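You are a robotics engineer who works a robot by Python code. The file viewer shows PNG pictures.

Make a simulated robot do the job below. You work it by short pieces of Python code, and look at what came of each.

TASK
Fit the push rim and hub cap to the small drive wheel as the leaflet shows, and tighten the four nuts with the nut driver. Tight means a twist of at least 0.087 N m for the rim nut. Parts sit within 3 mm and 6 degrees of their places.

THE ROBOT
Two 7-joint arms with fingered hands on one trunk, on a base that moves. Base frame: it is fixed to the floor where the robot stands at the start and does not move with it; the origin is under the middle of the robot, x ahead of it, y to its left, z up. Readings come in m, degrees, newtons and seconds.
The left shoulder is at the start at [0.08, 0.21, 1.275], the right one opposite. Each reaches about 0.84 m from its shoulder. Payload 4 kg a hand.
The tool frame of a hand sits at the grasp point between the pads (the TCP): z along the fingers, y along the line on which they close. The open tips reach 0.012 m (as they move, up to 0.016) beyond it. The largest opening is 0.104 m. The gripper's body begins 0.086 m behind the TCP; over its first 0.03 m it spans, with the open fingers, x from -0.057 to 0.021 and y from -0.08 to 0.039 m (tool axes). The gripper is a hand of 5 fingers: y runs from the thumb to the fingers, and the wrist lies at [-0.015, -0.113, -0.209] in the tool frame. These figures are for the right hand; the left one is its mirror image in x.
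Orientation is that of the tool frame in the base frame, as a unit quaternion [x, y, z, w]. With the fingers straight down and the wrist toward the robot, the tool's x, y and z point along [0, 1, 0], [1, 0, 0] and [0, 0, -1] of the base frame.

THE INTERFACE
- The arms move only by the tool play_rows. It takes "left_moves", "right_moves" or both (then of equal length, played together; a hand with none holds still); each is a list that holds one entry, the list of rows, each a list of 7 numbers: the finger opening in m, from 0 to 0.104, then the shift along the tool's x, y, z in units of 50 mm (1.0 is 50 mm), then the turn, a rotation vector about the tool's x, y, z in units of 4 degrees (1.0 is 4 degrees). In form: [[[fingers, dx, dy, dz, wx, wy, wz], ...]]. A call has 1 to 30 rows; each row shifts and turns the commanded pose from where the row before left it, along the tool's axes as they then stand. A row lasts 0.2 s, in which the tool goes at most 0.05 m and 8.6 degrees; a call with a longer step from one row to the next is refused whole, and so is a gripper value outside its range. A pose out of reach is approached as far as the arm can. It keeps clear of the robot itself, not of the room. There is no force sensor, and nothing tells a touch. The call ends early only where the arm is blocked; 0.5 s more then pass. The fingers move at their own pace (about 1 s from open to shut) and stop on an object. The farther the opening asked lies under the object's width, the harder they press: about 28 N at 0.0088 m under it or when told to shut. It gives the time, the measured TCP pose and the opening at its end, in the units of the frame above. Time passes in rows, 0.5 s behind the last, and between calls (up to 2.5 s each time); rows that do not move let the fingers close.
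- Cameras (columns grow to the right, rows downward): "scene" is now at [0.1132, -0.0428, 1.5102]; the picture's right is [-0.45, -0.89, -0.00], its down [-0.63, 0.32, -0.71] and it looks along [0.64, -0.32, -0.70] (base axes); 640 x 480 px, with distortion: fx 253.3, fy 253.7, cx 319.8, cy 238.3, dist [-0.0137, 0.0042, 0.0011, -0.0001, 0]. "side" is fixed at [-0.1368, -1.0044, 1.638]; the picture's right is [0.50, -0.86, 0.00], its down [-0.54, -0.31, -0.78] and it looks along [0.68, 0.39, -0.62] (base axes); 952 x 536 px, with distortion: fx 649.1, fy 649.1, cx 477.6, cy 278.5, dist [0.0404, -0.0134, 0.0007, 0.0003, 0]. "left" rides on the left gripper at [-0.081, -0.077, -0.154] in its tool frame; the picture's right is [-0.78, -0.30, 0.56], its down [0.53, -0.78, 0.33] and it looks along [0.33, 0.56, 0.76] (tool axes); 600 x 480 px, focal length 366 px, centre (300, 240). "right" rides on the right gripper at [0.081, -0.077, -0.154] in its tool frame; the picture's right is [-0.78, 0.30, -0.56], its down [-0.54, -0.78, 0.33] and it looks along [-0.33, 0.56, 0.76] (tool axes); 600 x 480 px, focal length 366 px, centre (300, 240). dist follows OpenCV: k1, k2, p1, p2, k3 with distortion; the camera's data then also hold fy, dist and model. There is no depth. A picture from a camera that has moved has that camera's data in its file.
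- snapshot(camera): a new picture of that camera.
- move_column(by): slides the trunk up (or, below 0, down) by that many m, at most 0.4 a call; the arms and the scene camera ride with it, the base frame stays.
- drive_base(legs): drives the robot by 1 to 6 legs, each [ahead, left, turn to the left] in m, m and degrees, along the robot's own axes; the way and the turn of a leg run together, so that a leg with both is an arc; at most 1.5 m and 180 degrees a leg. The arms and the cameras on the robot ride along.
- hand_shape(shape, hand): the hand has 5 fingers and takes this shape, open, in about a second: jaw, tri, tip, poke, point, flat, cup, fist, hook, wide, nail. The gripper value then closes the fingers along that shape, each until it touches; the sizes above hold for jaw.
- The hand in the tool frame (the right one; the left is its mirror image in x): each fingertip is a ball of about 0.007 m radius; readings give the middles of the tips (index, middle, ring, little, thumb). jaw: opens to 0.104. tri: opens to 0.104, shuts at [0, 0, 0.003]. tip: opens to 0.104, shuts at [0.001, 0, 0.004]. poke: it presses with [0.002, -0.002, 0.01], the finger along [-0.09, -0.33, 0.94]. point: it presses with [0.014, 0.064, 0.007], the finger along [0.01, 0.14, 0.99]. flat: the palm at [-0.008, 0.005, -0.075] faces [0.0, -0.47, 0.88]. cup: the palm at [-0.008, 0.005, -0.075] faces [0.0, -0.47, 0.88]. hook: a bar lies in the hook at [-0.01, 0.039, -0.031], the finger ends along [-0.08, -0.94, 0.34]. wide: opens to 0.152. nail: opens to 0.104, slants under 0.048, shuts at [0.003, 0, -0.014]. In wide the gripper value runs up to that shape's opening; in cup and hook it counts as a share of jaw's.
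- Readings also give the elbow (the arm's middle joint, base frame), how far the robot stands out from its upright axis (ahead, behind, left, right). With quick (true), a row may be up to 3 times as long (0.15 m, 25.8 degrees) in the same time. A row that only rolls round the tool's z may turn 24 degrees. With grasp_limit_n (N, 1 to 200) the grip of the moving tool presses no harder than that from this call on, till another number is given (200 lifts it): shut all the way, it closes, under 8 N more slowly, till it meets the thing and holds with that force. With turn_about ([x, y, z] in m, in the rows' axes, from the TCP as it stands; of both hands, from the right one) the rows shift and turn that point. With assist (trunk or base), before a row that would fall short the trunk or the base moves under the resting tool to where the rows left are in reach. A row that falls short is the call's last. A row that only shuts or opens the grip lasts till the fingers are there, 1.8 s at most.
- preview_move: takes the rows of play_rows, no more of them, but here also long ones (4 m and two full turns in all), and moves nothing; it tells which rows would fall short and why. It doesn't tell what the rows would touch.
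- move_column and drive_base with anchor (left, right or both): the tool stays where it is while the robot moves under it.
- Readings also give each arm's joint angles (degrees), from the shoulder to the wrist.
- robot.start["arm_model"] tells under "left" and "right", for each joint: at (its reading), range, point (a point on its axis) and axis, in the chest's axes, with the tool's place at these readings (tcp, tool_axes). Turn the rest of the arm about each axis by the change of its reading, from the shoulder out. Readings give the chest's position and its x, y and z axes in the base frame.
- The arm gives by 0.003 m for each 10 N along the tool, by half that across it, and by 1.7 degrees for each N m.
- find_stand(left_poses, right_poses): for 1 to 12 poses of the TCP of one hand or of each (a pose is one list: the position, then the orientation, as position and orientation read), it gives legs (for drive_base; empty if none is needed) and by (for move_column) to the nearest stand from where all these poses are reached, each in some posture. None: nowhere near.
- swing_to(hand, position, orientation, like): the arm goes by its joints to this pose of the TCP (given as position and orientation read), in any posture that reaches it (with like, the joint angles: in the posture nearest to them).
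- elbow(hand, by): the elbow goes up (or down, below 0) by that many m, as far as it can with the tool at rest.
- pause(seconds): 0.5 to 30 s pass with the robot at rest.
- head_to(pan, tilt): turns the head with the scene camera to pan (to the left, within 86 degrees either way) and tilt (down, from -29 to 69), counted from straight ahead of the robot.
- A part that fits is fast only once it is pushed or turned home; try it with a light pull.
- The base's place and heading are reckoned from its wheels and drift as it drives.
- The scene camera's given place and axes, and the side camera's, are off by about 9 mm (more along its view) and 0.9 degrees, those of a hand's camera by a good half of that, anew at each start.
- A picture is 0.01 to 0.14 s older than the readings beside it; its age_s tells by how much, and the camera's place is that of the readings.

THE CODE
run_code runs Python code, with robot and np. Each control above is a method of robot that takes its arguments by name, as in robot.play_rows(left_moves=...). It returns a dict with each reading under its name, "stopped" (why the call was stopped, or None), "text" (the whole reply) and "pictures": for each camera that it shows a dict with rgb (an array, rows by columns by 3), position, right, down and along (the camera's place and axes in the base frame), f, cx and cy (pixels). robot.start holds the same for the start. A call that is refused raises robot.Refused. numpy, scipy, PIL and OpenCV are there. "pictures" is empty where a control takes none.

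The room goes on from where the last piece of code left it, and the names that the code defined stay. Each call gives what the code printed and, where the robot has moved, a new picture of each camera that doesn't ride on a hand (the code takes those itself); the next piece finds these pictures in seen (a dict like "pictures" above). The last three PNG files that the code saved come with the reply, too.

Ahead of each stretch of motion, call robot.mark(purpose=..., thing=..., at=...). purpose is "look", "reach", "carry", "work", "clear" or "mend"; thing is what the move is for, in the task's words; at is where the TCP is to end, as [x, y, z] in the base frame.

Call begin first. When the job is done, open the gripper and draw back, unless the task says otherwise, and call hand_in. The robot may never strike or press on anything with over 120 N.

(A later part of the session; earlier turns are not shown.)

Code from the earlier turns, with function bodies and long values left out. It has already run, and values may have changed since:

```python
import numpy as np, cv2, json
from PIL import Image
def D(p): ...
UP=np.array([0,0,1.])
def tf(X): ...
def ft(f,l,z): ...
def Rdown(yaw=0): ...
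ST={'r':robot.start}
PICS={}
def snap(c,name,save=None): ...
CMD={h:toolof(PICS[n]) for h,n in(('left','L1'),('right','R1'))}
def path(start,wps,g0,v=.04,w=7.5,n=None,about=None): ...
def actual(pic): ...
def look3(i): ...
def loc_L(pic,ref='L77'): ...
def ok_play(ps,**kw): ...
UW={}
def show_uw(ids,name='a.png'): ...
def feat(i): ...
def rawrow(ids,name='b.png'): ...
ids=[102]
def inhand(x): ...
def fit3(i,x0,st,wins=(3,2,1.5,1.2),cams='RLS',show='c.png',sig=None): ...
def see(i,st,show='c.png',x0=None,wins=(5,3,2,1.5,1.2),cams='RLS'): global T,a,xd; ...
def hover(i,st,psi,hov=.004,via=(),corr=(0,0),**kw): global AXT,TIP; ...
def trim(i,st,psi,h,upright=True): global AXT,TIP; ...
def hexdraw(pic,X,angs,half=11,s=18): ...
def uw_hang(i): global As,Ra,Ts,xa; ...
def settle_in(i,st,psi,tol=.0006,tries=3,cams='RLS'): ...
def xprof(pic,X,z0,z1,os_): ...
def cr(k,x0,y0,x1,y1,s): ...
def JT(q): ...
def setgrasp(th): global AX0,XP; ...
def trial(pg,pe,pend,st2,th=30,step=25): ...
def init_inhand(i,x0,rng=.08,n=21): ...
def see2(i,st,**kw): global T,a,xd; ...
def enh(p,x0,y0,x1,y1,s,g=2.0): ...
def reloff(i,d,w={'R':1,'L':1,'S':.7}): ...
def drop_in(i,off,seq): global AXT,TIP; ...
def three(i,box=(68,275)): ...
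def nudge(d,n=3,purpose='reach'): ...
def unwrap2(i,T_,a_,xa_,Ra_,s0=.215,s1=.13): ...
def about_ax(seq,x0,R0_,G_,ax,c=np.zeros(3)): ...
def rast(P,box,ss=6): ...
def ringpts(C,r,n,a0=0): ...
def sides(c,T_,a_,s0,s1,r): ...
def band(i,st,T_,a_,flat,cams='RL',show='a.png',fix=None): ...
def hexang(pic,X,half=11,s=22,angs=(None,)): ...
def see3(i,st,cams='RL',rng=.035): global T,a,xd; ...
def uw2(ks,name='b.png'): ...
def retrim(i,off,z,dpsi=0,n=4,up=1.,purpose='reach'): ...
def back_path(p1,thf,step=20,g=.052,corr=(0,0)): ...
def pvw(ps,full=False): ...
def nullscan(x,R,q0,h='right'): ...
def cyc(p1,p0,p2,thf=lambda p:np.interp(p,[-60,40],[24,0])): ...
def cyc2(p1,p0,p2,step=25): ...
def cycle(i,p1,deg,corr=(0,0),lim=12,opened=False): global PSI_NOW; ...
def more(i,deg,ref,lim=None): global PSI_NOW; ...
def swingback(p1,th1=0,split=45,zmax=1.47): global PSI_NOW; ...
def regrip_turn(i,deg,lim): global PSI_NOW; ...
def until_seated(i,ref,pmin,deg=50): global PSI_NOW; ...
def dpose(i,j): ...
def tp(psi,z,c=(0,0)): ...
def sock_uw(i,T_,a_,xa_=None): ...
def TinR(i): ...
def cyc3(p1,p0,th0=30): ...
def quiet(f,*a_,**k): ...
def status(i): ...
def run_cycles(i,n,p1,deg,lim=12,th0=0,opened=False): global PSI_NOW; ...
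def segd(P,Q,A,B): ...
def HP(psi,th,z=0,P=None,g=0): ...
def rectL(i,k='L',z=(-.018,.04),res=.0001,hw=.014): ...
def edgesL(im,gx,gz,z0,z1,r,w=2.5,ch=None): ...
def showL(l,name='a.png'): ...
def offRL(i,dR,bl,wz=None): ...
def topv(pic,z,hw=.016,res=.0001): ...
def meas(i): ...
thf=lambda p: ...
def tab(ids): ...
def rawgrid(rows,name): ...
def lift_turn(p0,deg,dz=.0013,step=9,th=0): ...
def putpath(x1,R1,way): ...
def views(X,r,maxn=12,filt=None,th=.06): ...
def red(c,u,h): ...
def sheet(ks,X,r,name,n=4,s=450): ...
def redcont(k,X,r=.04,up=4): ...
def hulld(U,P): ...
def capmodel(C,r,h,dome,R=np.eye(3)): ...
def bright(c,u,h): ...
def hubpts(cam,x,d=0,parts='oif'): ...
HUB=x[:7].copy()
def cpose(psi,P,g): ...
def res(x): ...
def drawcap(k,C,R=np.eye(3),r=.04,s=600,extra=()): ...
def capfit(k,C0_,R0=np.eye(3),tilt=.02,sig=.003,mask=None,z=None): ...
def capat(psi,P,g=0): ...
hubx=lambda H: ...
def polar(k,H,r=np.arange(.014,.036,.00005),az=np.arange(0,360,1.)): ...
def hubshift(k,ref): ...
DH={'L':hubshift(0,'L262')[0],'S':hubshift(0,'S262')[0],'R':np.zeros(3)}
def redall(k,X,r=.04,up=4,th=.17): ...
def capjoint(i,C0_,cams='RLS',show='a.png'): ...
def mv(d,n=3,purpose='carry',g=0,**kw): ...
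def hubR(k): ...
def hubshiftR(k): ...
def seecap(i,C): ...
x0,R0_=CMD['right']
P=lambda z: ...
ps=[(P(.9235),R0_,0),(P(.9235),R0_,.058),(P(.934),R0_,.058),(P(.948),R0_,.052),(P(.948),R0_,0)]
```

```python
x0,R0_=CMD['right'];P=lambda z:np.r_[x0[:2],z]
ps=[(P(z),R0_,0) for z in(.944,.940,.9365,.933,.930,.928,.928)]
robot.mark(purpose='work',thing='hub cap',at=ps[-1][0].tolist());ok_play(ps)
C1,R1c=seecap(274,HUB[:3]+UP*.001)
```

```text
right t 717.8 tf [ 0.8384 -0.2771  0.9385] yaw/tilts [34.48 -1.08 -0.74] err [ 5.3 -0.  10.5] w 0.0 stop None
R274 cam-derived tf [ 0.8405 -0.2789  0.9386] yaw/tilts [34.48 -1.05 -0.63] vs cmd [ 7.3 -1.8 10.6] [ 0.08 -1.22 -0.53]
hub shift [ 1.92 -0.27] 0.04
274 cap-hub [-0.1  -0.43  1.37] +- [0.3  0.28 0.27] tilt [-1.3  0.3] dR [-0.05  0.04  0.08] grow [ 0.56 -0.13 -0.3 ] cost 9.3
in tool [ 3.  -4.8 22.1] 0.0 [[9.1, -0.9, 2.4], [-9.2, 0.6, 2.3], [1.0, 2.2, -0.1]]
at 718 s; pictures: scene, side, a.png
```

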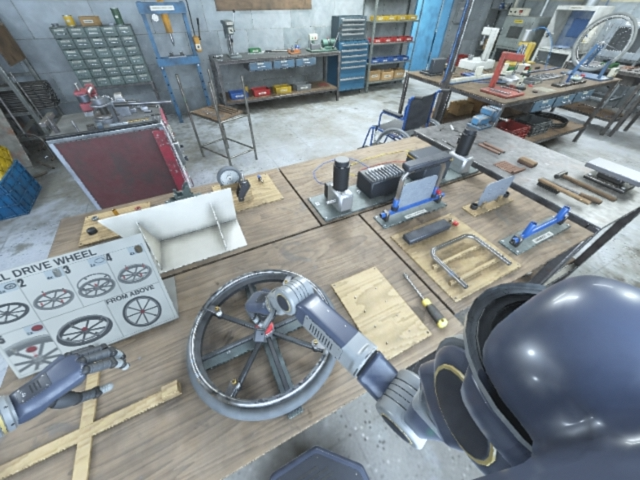

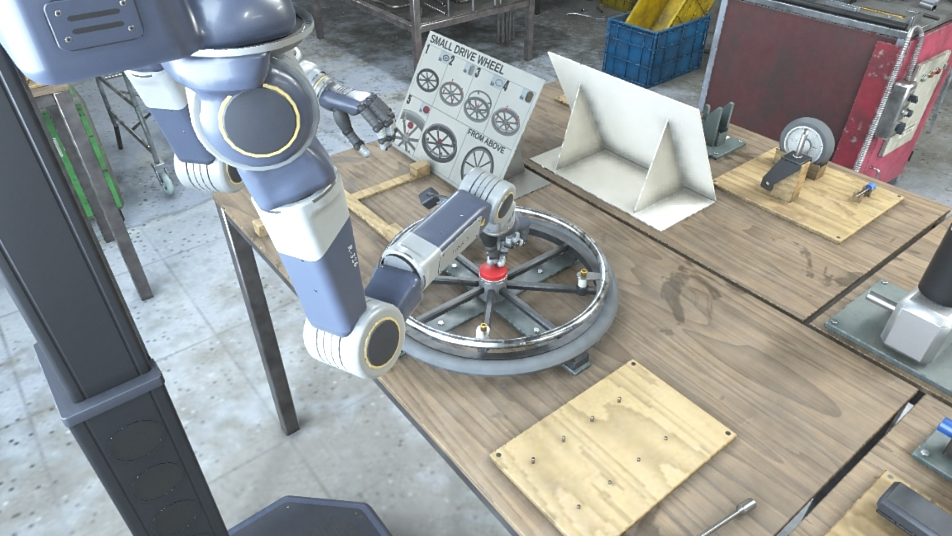

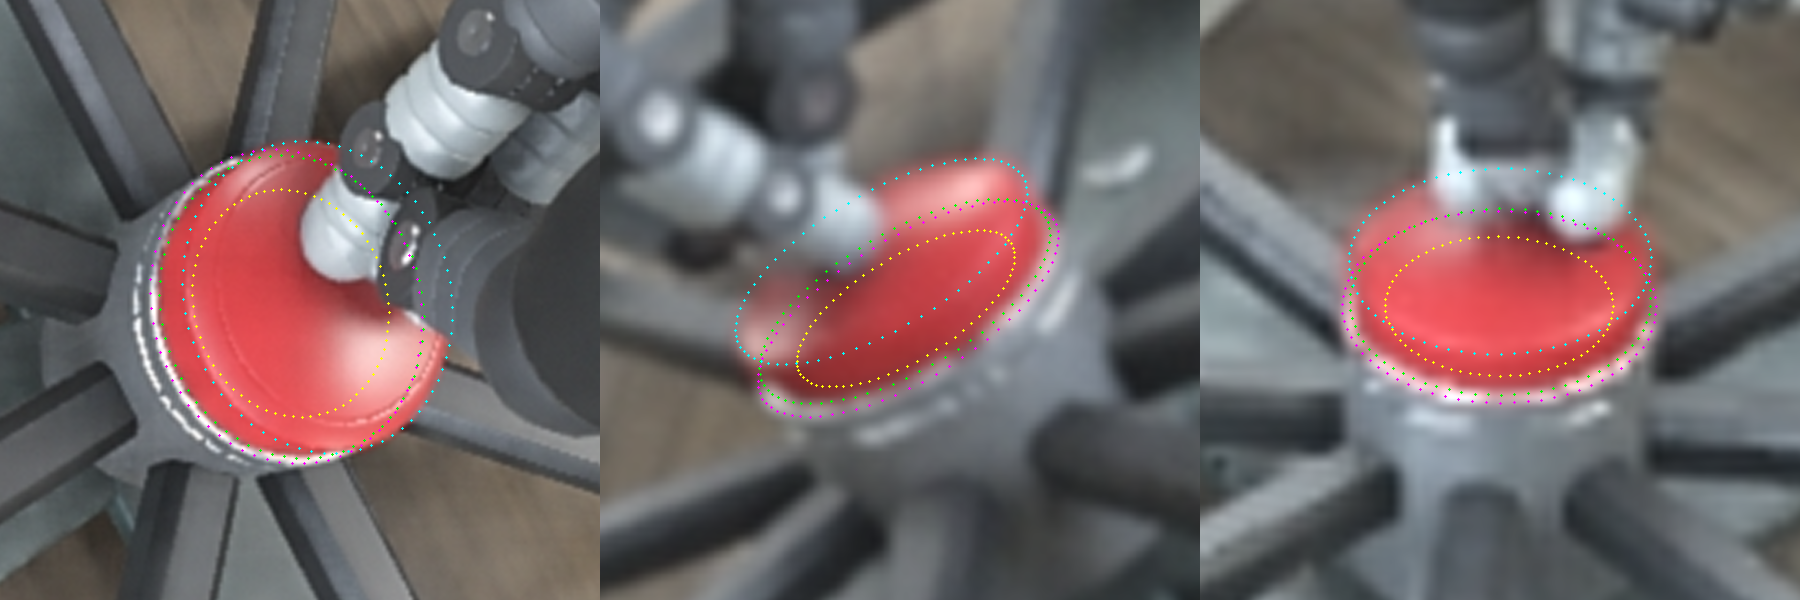

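```python
x0,R0_=CMD['right']
ps=[(x0+ft(*d)*.001,R0_,0) for d in[(-1.5,0,-1.5),(-3.5,0,-3.5),(-5,0,-5.2),(-5,0,-5.2)]]
robot.mark(purpose='work',thing='hub cap',at=ps[-1][0].tolist());ok_play(ps)
C1,R1c=seecap(275,HUB[:3]+UP*.001)
ims=[polar(f'R{i}',HUB[:3]+hubshiftR(f'R{i}'),np.arange(.019,.032,.00003))[:,90:250] for i in(271,272,273,274,275)]
o=np.hstack([cv2.resize(np.clip(i,0,255).astype(np.uint8),None,fx=2.4,fy=1.2) for i in ims]).copy()
for r_ in(22,23,24,25,26.2): o[int((r_-19)/.03*1.2),::5]=(0,255,255)
Image.fromarray(o).save('b.png')
```

```text
right t 719.6 tf [ 0.8361 -0.2766  0.9384] yaw/tilts [34.32 -1.58 -0.82] err [ 7.9  0.5 15.6] w 0.0 stop None
R275 cam-derived tf [ 0.8368 -0.2773  0.9374] yaw/tilts [34.36 -1.59 -0.88] vs cmd [ 8.6 -0.2 14.6] [ 0.18 -1.81 -0.66]
hub shift [0.19 0.29] 0.05
275 cap-hub [-0.05 -0.35  1.3 ] +- [0.31 0.29 0.28] tilt [-1.8  0.1] dR [-0.04  0.03  0.05] grow [ 0.25 -0.1  -0.32] cost 8.7
in tool [ 1.  -3.9 21. ] 0.0 [[7.0, 0.4, 2.7], [-9.6, -0.8, 0.9], [-0.1, 4.4, -0.5]]
hub shift [1.25 1.13] 0.07
hub shift [ 0.46 -0.36] 0.04
hub shift [ 0.41 -0.61] 0.05
hub shift [ 1.92 -0.27] 0.04
hub shift [0.19 0.29] 0.05
at 720 s; pictures: scene, side, a.png, b.png
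```

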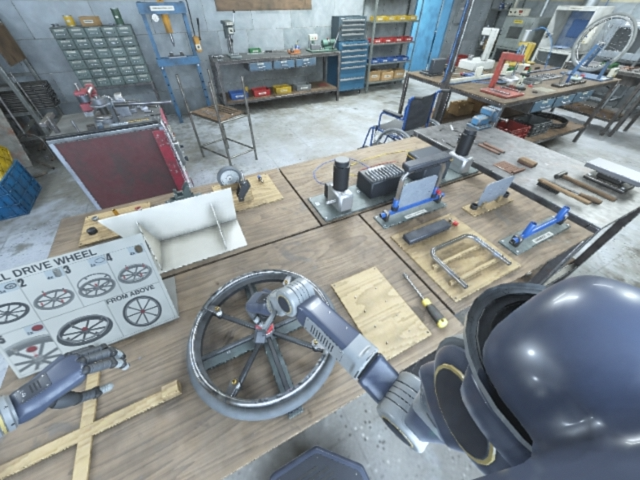

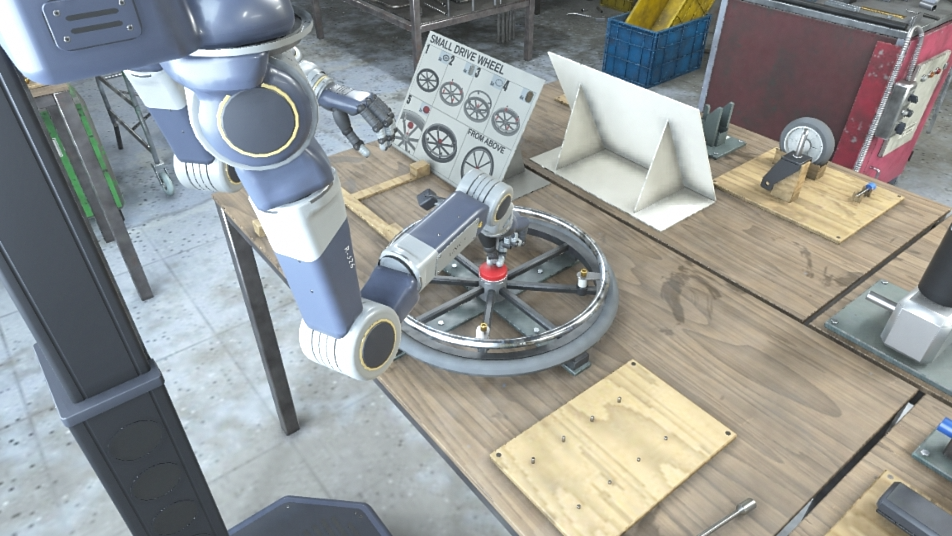

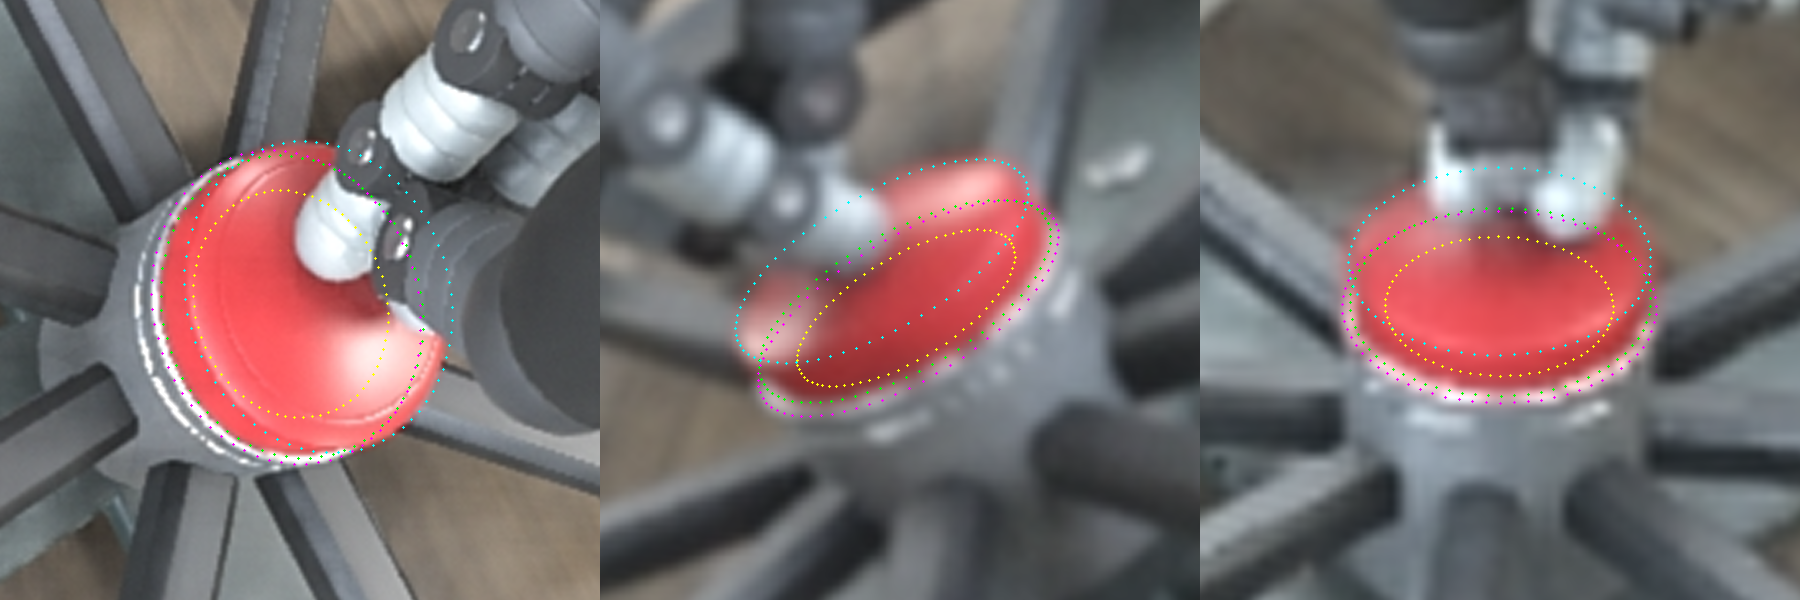

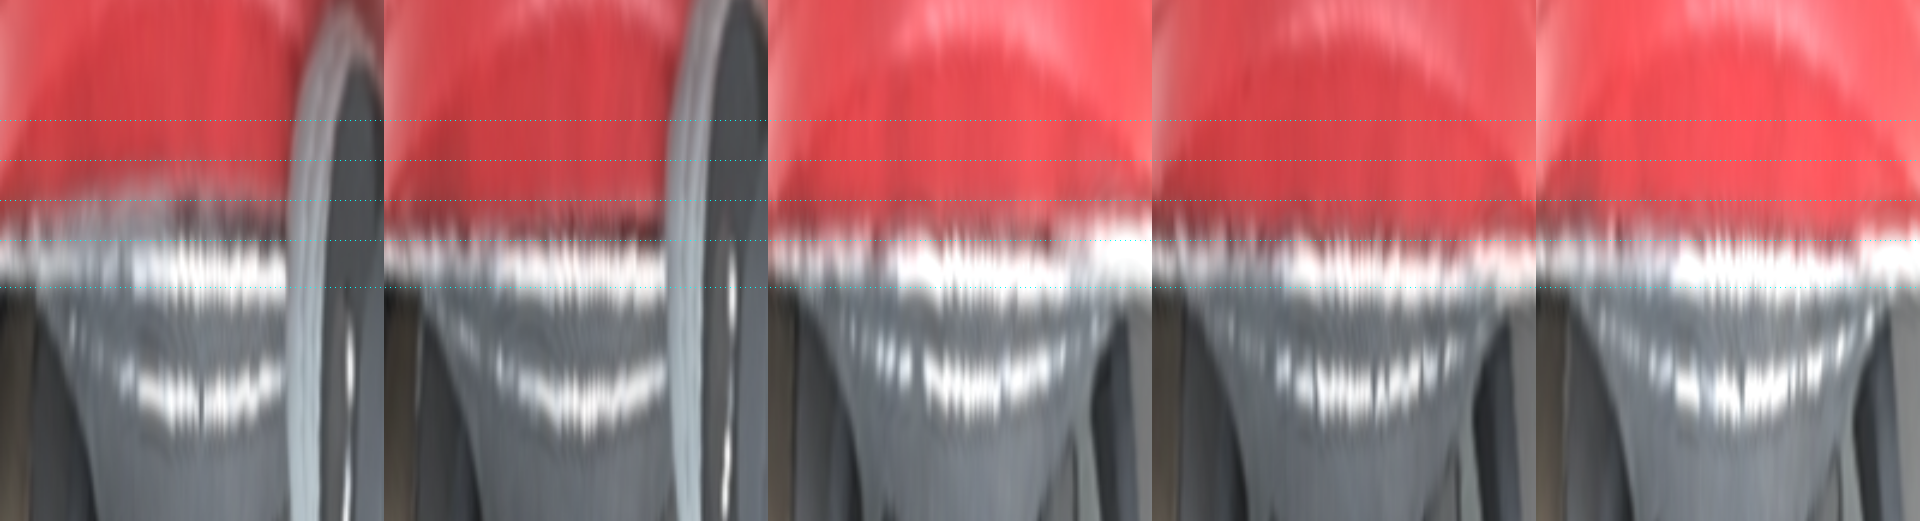

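```python
x0,R0_=CMD['right'];c0=x0+ft(.005,0,0);P=lambda z:np.r_[c0[:2],z]
ps=[(P(.933)+ft(-.001,0,0),R0_,0),(P(.946),R0_,0),(P(.948),R0_,.03),(P(.948),R0_,.06),(P(.935),R0_,.06),(P(.9245),R0_,.058)]
robot.mark(purpose='reach',thing='hub cap',at=ps[-1][0].tolist());ok_play(ps)
look3(276);xa,Ra=actual('R276');print('hub in tool',np.round(Ra.T@(HUB[:3]+hubshiftR('R276')-xa)*1e3,1),np.round(np.array(ST['r']['right_fingertips'])[[0,1,4]]*1e3,1).tolist())
Image.fromarray(np.hstack([drawcap(k+'276',HUB[:3]+UP*.001,r=.055) for k in'RL'])).save('a.png')
```

```text
right t 722.0 tf [ 0.8338 -0.2773  0.9258] yaw/tilts [34.88 -0.22  0.07] err [ 0.6 -0.3  1.3] w 0.0578 stop None
R276 cam-derived tf [ 0.8343 -0.2772  0.9247] yaw/tilts [34.76 -0.29  0.  ] vs cmd [ 1.1 -0.1  0.2] [ 0.17 -0.24 -0.24]
hub shift [0.55 1.16] 0.05
hub in tool [ 0.1 -0.2  9.8] [[8.9, 36.2, 3.7], [-9.2, 36.4, 4.3], [-0.8, -37.0, 3.3]]
at 722 s; pictures: scene, side, a.png
```

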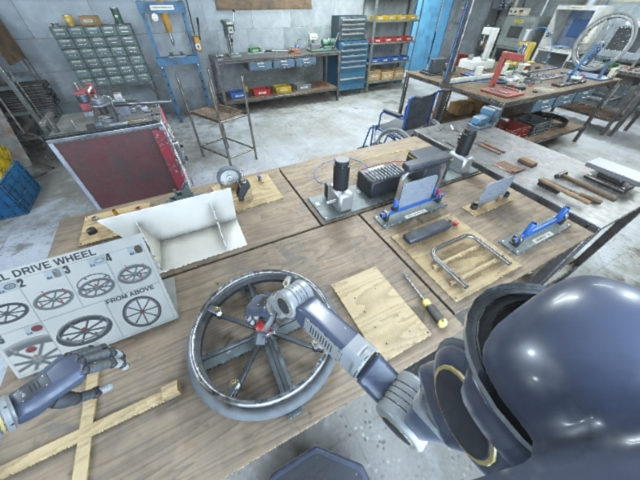

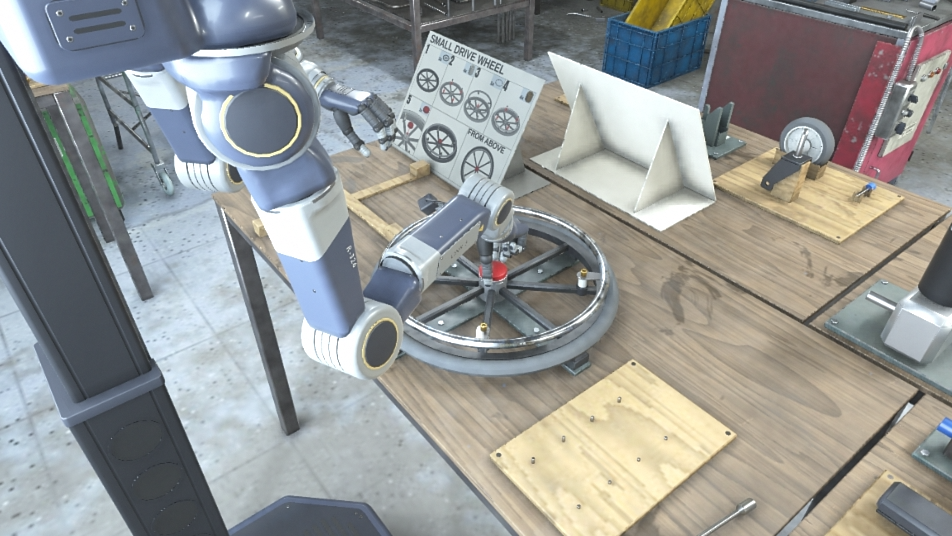

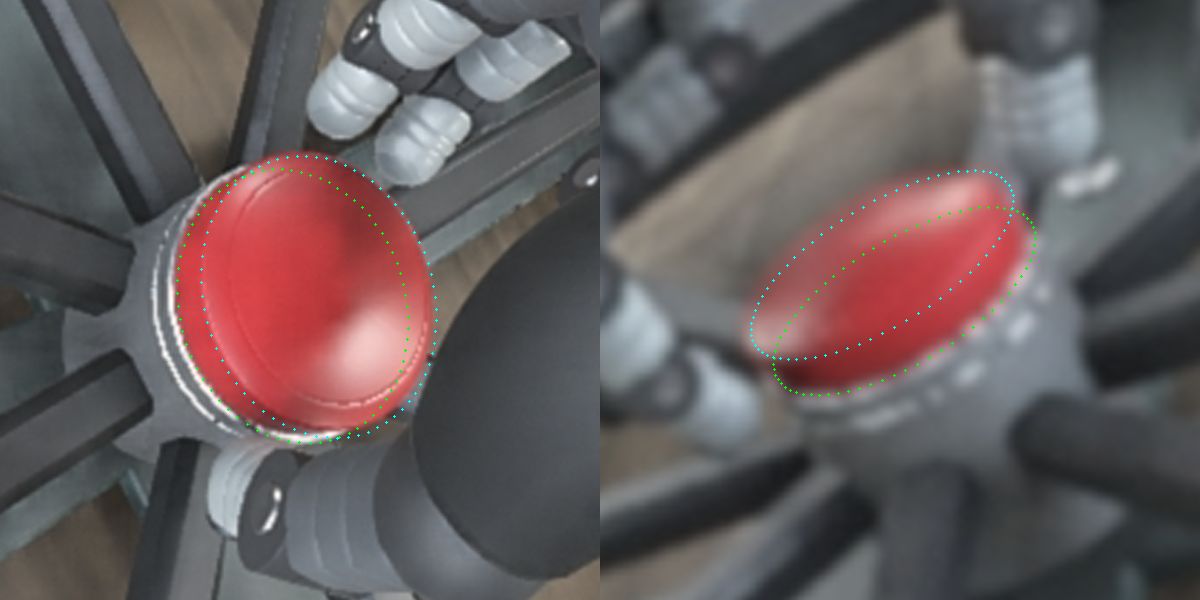

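```python
x0,R0_=CMD['right']
ps=[(x0,R0_,0)]+[(x0+UP*z,R0_,0) for z in(.001,.0025,.004)]
robot.mark(purpose='work',thing='hub cap',at=ps[-1][0].tolist());ok_play(ps,grasp_limit_n=2.5)
C1,R1c=seecap(277,HUB[:3]+UP*.001)
def showpolar(ids):
    ims=[polar(f'R{i}',HUB[:3]+hubshiftR(f'R{i}'),np.arange(.019,.032,.00003))[:,90:250] for i in ids]
    o=np.hstack([cv2.resize(np.clip(i,0,255).astype(np.uint8),None,fx=2.4,fy=1.2) for i in ims]).copy()
    for r_ in(22,23,24,25,26.2): o[int((r_-19)/.03*1.2),::5]=(0,255,255)
    Image.fromarray(o).save('b.png')
showpolar((271,275,276,277))
```

```text
right t 723.7 tf [ 0.8348 -0.2779  0.9305] yaw/tilts [34.88 -0.22  0.07] err [ 1.6 -0.8  2. ] w 0.0442 stop None
R277 cam-derived tf [ 0.8349 -0.2788  0.9283] yaw/tilts [34.78 -0.19 -0.01] vs cmd [ 1.7 -1.7 -0.2] [ 0.1  -0.16 -0.22]
hub shift [0.16 0.19] 0.06
277 cap-hub [-0.14 -0.27  0.81] +- [0.3  0.29 0.24] tilt [0.3 0.5] dR [-0.2   0.06 -0.15] grow [-0.03 -0.25 -0.12] cost 8.8
in tool [ 1.1 -0.9 12.5] 0.0442 [[8.4, 27.9, 3.2], [-8.5, 27.6, 3.5], [-0.4, -32.4, 2.9]]
hub shift [1.25 1.13] 0.07
hub shift [0.19 0.29] 0.05
hub shift [0.55 1.16] 0.05
hub shift [0.16 0.19] 0.06
at 724 s; pictures: scene, side, a.png, b.png
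```

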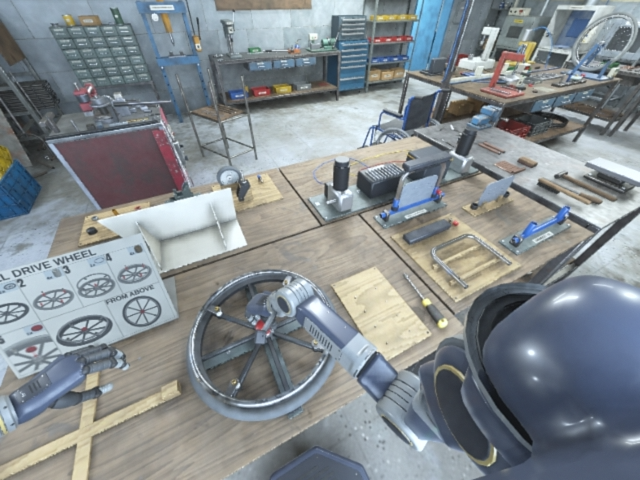

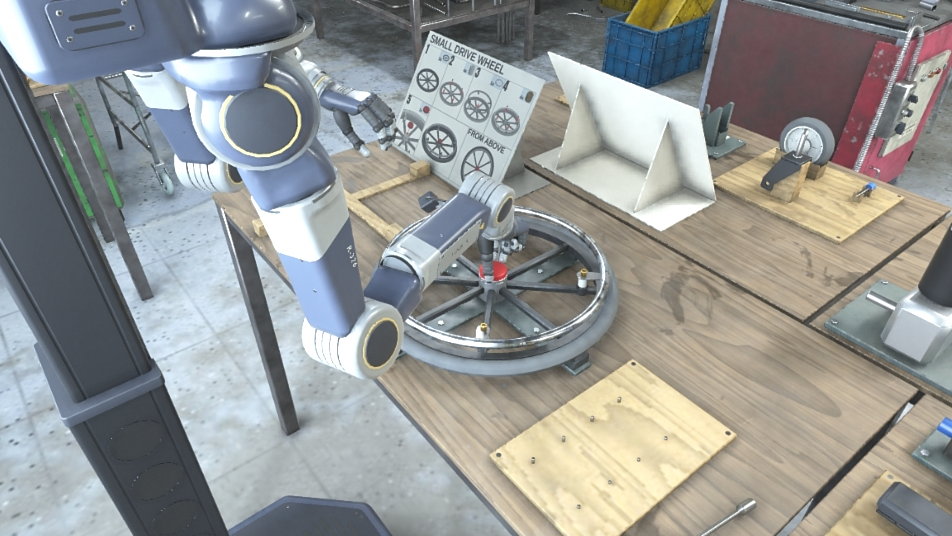

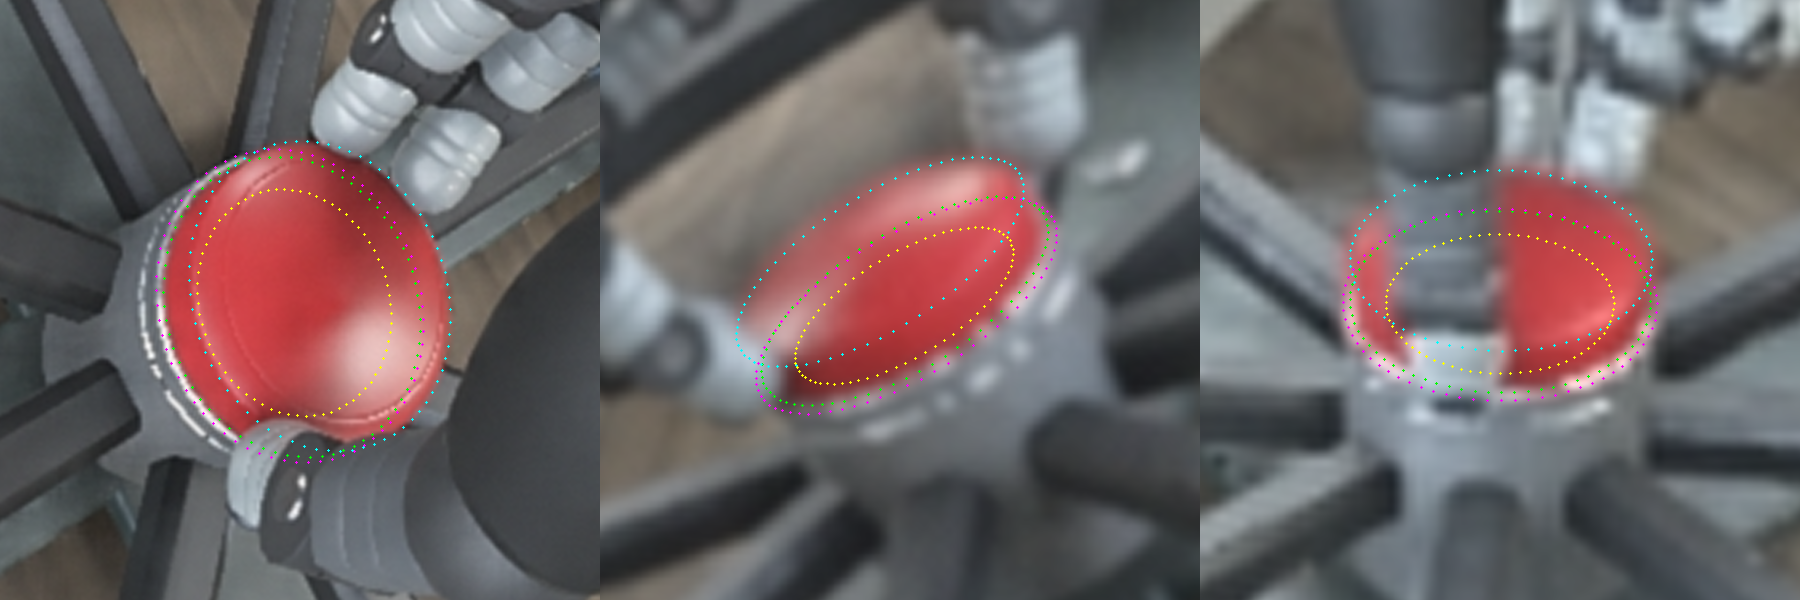

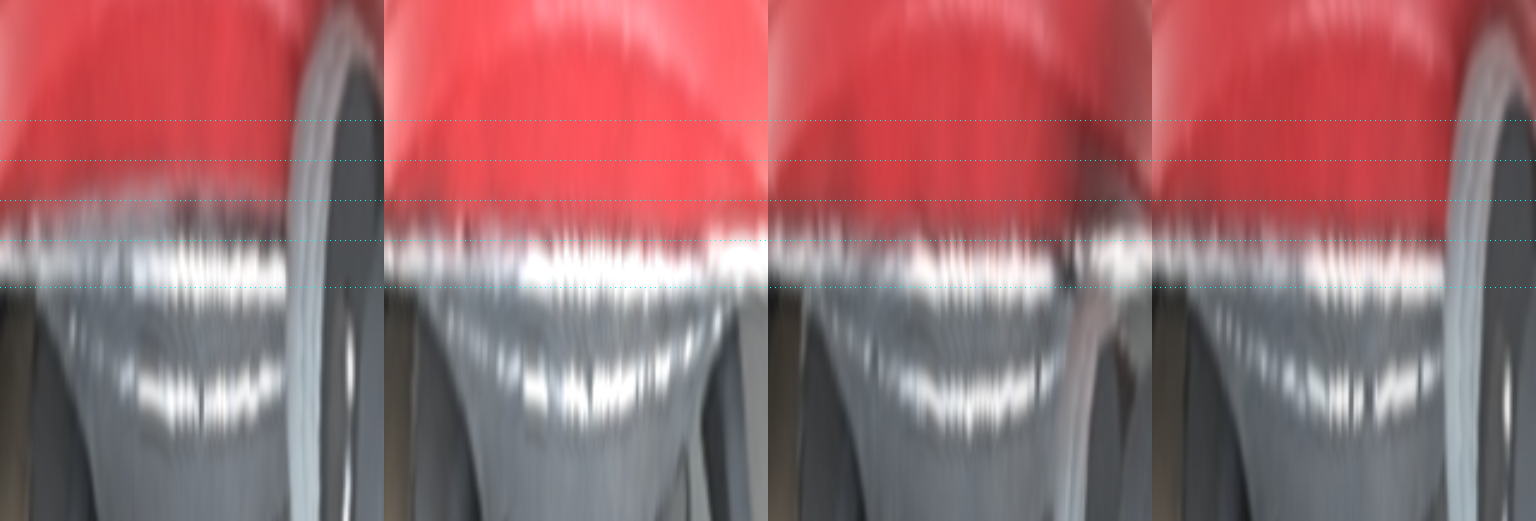

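```python
x0,R0_=CMD['right']
ps=[(x0,R0_,.062)]+path((x0,R0_),[(x0+UP*.05,R0_,.075),(ft(.77,-.37,1.06),Rdown(18),.095),(ft(.66,-.54,1.10),Rdown(0),.1)],.062,v=.04,w=8);print(len(ps),pvw(ps))
robot.mark(purpose='clear',thing='hub cap',at=ps[-1][0].tolist());ok_play(ps,grasp_limit_n=200)
look3(278);loc_L('L278');snap('scene','C278')
Image.fromarray(np.hstack([PICS['R278']['rgb'],PICS['L278']['rgb']])).save('a.png')
Image.fromarray(cv2.resize(PICS['S278']['rgb'][190:390,355:635],None,fx=5,fy=5,interpolation=cv2.INTER_CUBIC)).save('b.png')
ims=[]
for n in('++','+-','--','-+'):
    st='stud'+n;ims+= [rectL(278,k,z=(-.04,.012),hw=.02,res=.0001)[0] for k in'LS']
Image.fromarray(np.clip(np.vstack([np.hstack(ims[0::2]),np.hstack(ims[1::2])]),0,255).astype(np.uint8)).save('c.png')
```

```text
12 every row is in reach
right t 727.4 tf [ 0.6604 -0.5374  1.1006] yaw/tilts [ 0.14 -0.31  0.36] err [0.4 2.6 0.6] w 0.0975 stop None
R278 cam-derived tf [ 0.6602 -0.5379  1.1011] yaw/tilts [ 0.19 -0.43  0.31] vs cmd [0.2 2.1 1.1] [ 0.31 -0.43  0.19]
at 727 s; pictures: scene, side, a.png, b.png, c.png
```

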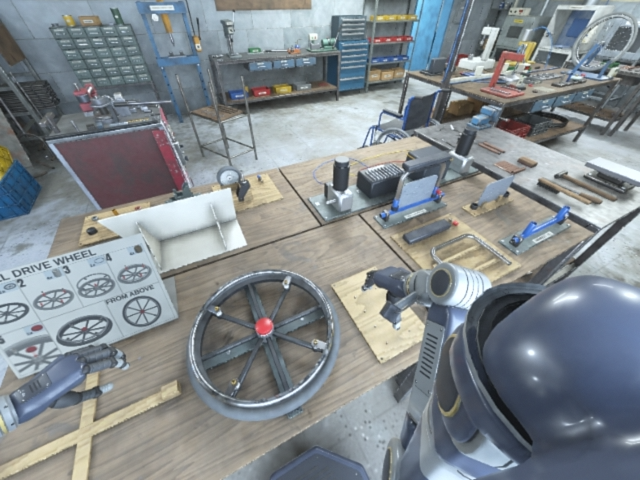

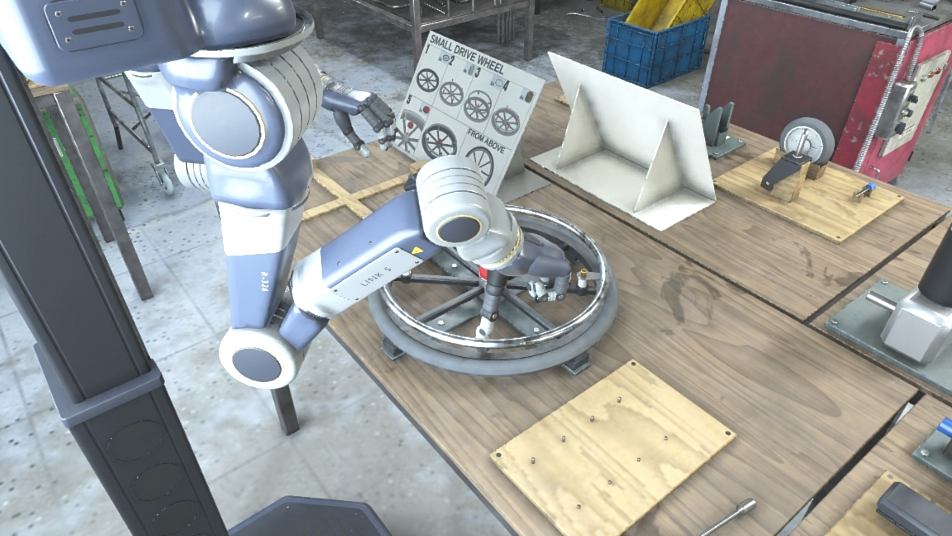

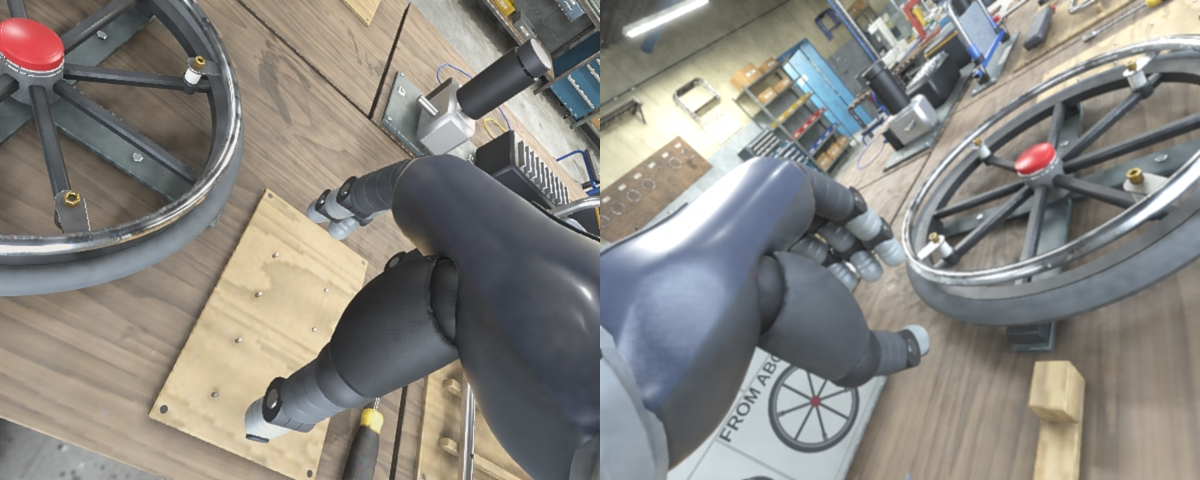

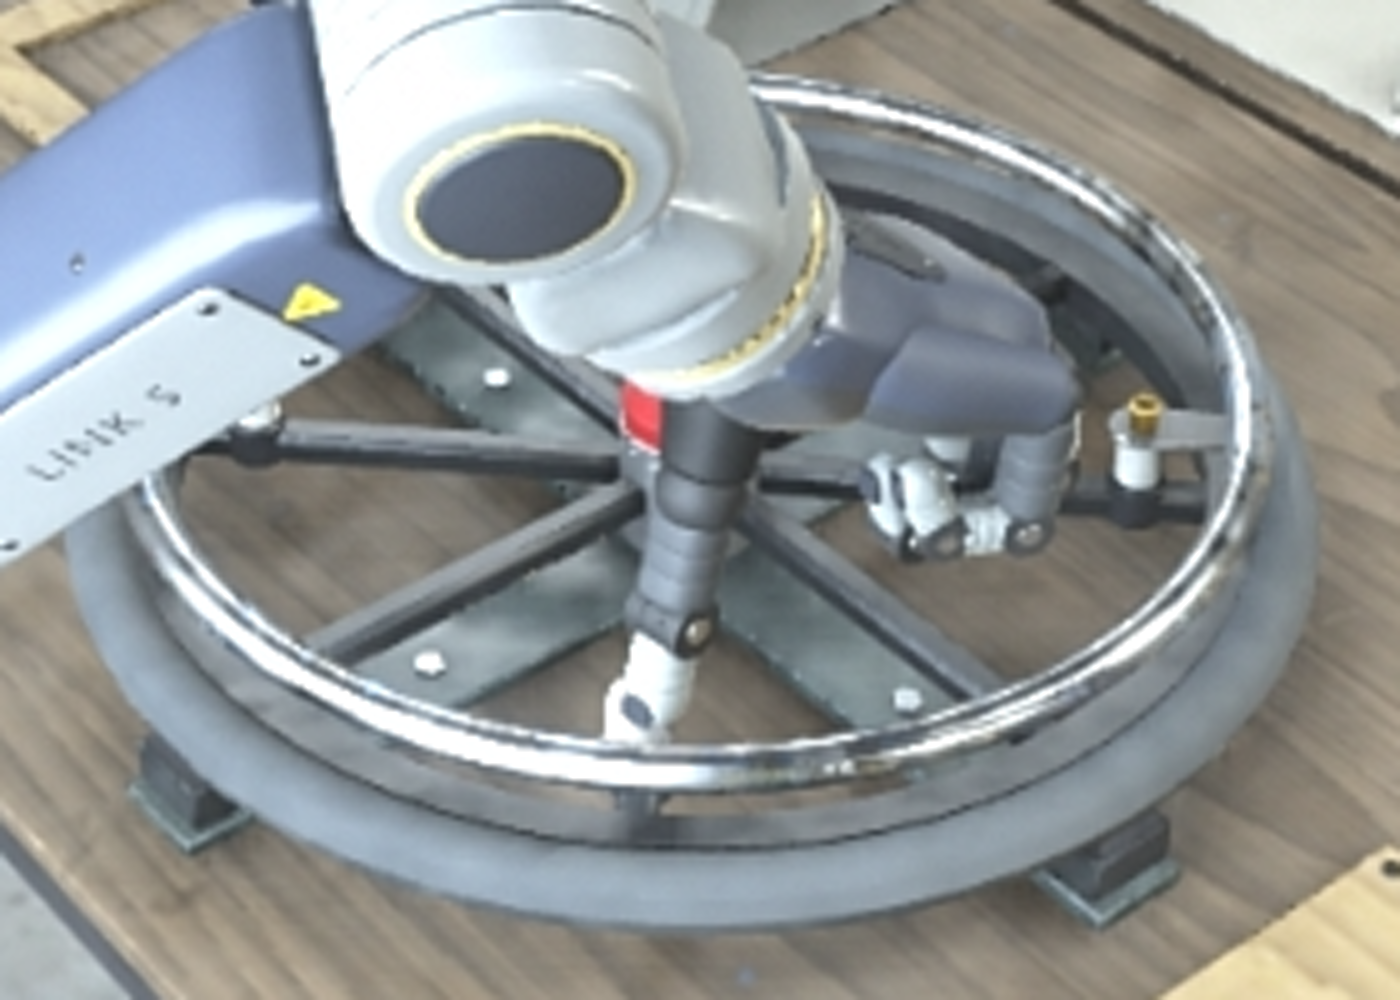

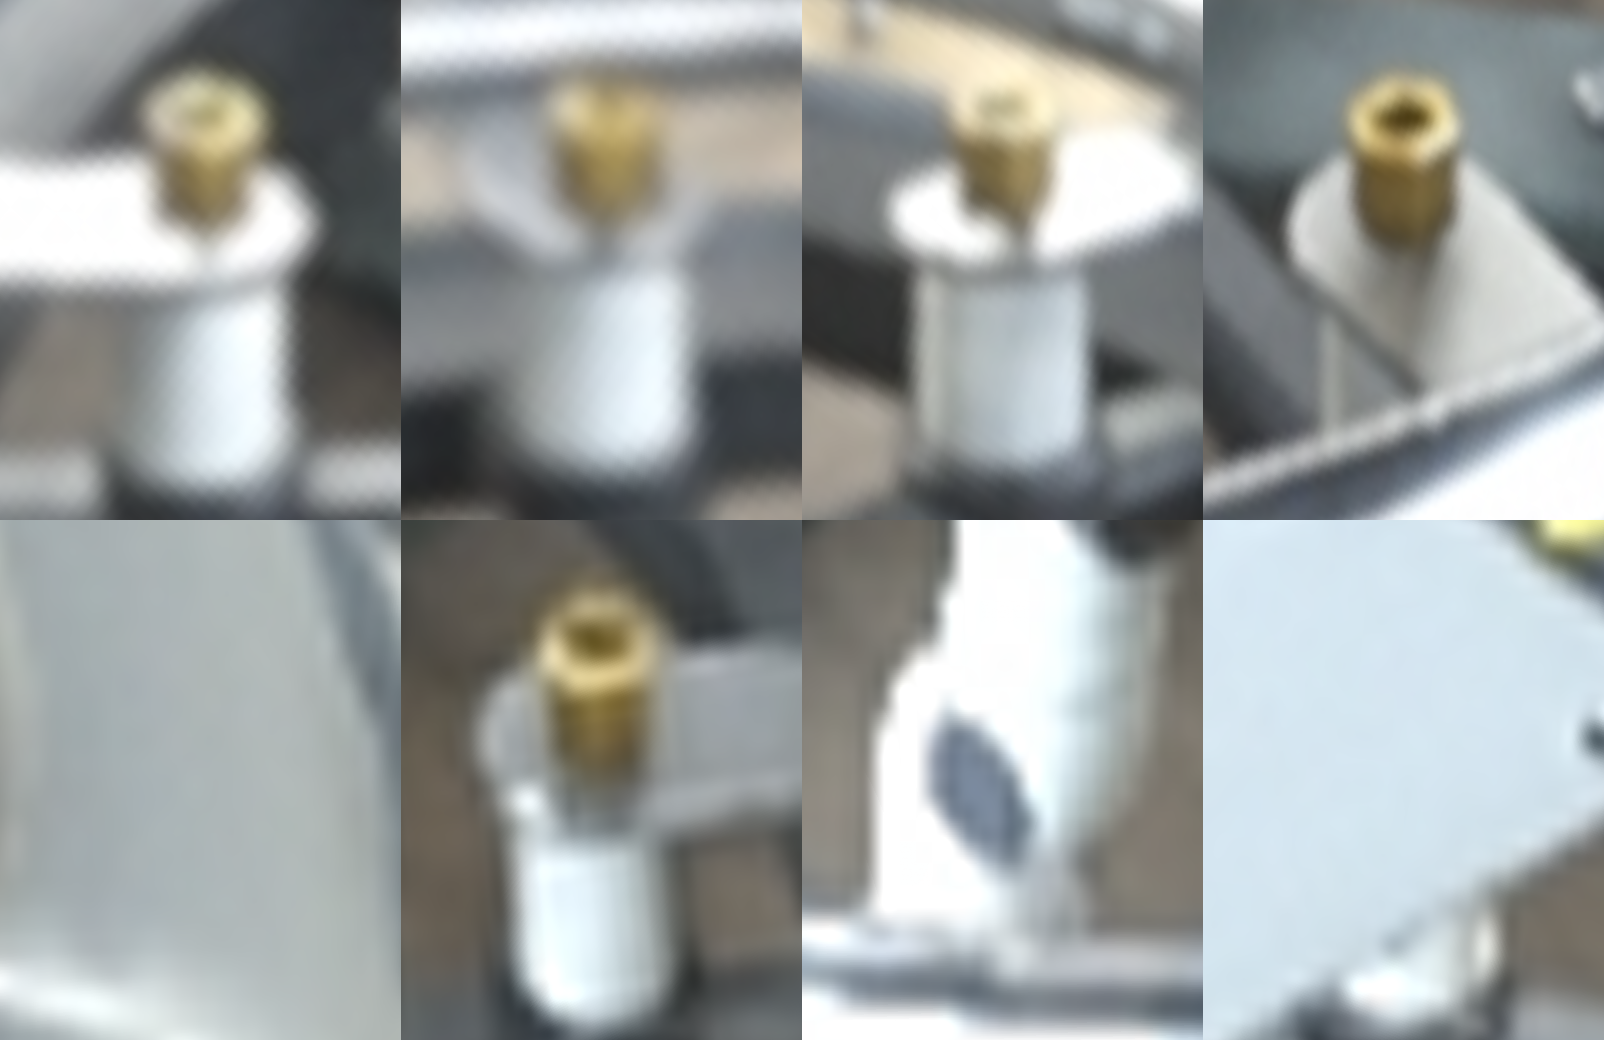

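```python
tab(range(110,127))
rawgrid([list(range(114,120)),list(range(120,126))],'a.png')
ids=[i for i in list(range(117,127))+[173,174,175,176,177,178] if i in UW];print(ids);show_uw(ids,'b.png')
dpose(124,125);dpose(176,177)
```

```text
110 [ 0.9492 -0.3918  1.1326] psi 59.1 w 0.0187 [ 8.5 -7.9 -1. ]
111 [ 0.9471 -0.3898  1.1368] psi 43.2 w 0.0183 [ 9.  -7.9  0.8]
112 [ 0.9478 -0.3924  1.1366] psi 42.7 w 0.0183 [ 9.  -7.9  0.8]
113 [ 0.9482 -0.3923  1.1365] psi 43.3 w 0.0183 [ 9.  -7.9  0.8]
114 [ 0.9488 -0.3919  1.1352] psi 43.3 w 0.0183 [ 9.  -7.9  0.8]
115 [ 0.949  -0.3923  1.1333] psi 43.2 w 0.0183 [ 9.  -7.9  0.8]
116 [ 0.9489 -0.3919  1.133 ] psi 26.3 w 0.0182 [  9.  -10.1   1.1]
117 [ 0.9493 -0.3931  1.1365] psi 47.2 w 0.0176 [  9.  -10.1   0.2]
118 [ 0.95   -0.3905  1.1336] psi 51.6 w 0.0175 [  9.8 -10.1  -1.1]
119 [ 0.9478 -0.3923  1.1315] psi -14.0 w 0.0182 [ 8.9 -9.  -1.7]
120 [ 0.9485 -0.3926  1.1311] psi -6.6 w 0.0183 [ 9.6 -9.   1.6]
121 [ 0.9482 -0.3934  1.1318] psi -65.7 w 0.0187 [ 7.7 -8.2 -2. ]
122 [ 0.949  -0.3945  1.1297] psi -86.7 w 0.0186 [ 7.7 -9.4 -1. ]
123 [ 0.9483 -0.3945  1.1273] psi -63.8 w 0.0183 [ 8.3 -8.9  6.2]
124 [ 0.949  -0.3944  1.1267] psi -108.9 w 0.0183 [ 8.  -7.3 -9.6]
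125 [ 0.9483 -0.3961  1.1218] psi -109.5 w 0.0498 [ 8.3 -9.   0.2]
126 [ 0.9428 -0.3917  1.1195] psi 50.0 w 0.0511 [ 9.1 -9.2 -0.5]
[117, 118, 119, 120, 121, 122, 123, 124, 125, 126, 173, 174, 175, 176, 177, 178]
Traceback (most recent call last):
  File "code352", line 3, in <module>
    ids=[i for i in list(range(117,127))+[173,174,175,176,177,178] if i in UW];print(ids);show_uw(ids,'b.png')
                                                                                          ~~~~~~~^^^^^^^^^^^^^
  File "code157", line 19, in show_uw
    n=len(rows)//2;Image.fromarray(np.hstack([np.vstack(rows[:n]),np.vstack(rows[n:])])).save(name)
                                                                  ~~~~~~~~~^^^^^^^^^^
ValueError: all the input array dimensions except for the concatenation axis must match exactly, but along dimension 1, the array at index 0 has size 755 and the array at index 1 has size 805
at 727 s; pictures: a.png
```

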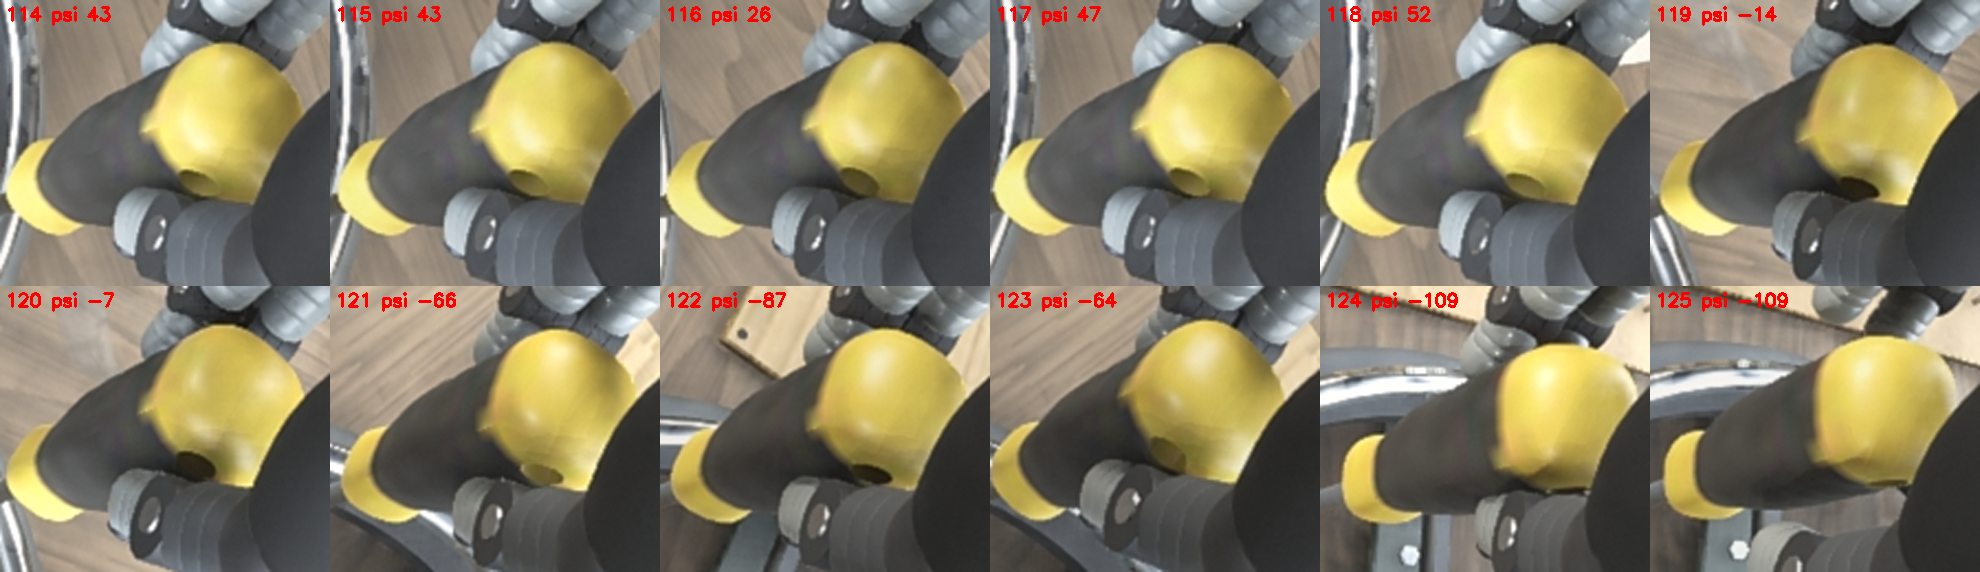

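```python
def sh(ids,name):
    ids=[i for i in ids if i in UW]
    for i in ids:
        im,az,p=UW[i]
        if len(az)>151: k=(len(az)-151)//2;UW[i]=(im[:,k:k+151],az[k:k+151],p)
    for i in ids: im,az,p=UW[i];UW[i]=(cv2.resize(np.asarray(im,np.float32),(151,104)),az,p)
    show_uw(ids,name)
sh([122,123,124,125],'a.png');sh([174,175,176,177],'b.png')
dpose(124,125);dpose(176,177);tab(range(102,110))
```

```text
meta [-1.08 -0.08 -2.98] [ 0.201  0.212 -0.665]
read [-0.76 -1.67 -4.9 ] [ 0.341  0.232 -0.579]
joints [ 0.2 -0.3  0.3 -0.1  0.2  0.   0.6]
twist [-1.    0.   -0.32 -0.51  0.09  0.57 -0.8 ] push [ 0.01  5.02 -1.61  2.19 -1.09 -0.25  0.09]
meta [-2.15 -1.62  0.85] [-0.395  0.239 -1.078]
read [-1.99 -2.67 -0.3 ] [-0.519  0.241 -1.038]
joints [-0.4 -0.3  0.1 -1.   0.7 -0.8  0. ]
twist [-1.    0.    0.1   0.93 -0.35  0.26 -0.8 ] push [ 0.01  3.7   1.57 -0.43 -0.61 -0.97  0.09]
102 [ 0.9491 -0.3927  1.1216] psi 109.7 w 0.051 [ 8.6 -9.2  0. ]
103 [ 0.9479 -0.39    1.1229] psi 35.0 w 0.0207 [10.6 -7.2 -3.1]
104 [ 0.9473 -0.3929  1.1672] psi 50.2 w 0.0178 [11.  -7.1  2.7]
105 [ 0.9491 -0.393   1.1389] psi 56.0 w 0.0177 [ 9.8 -7.4  0.9]
106 [ 0.9497 -0.392   1.1345] psi 56.0 w 0.0178 [ 9.8 -7.4  0.9]
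107 [ 0.9483 -0.391   1.1329] psi 58.8 w 0.0178 [ 9.8 -7.4  0.9]
108 [ 0.9525 -0.3913  1.1344] psi 58.8 w 0.0173 [ 9.8 -9.2 -1.6]
109 [ 0.9481 -0.3917  1.1361] psi 59.1 w 0.0173 [ 9.8 -9.2 -1.6]
at 727 s; pictures: a.png, b.png
```

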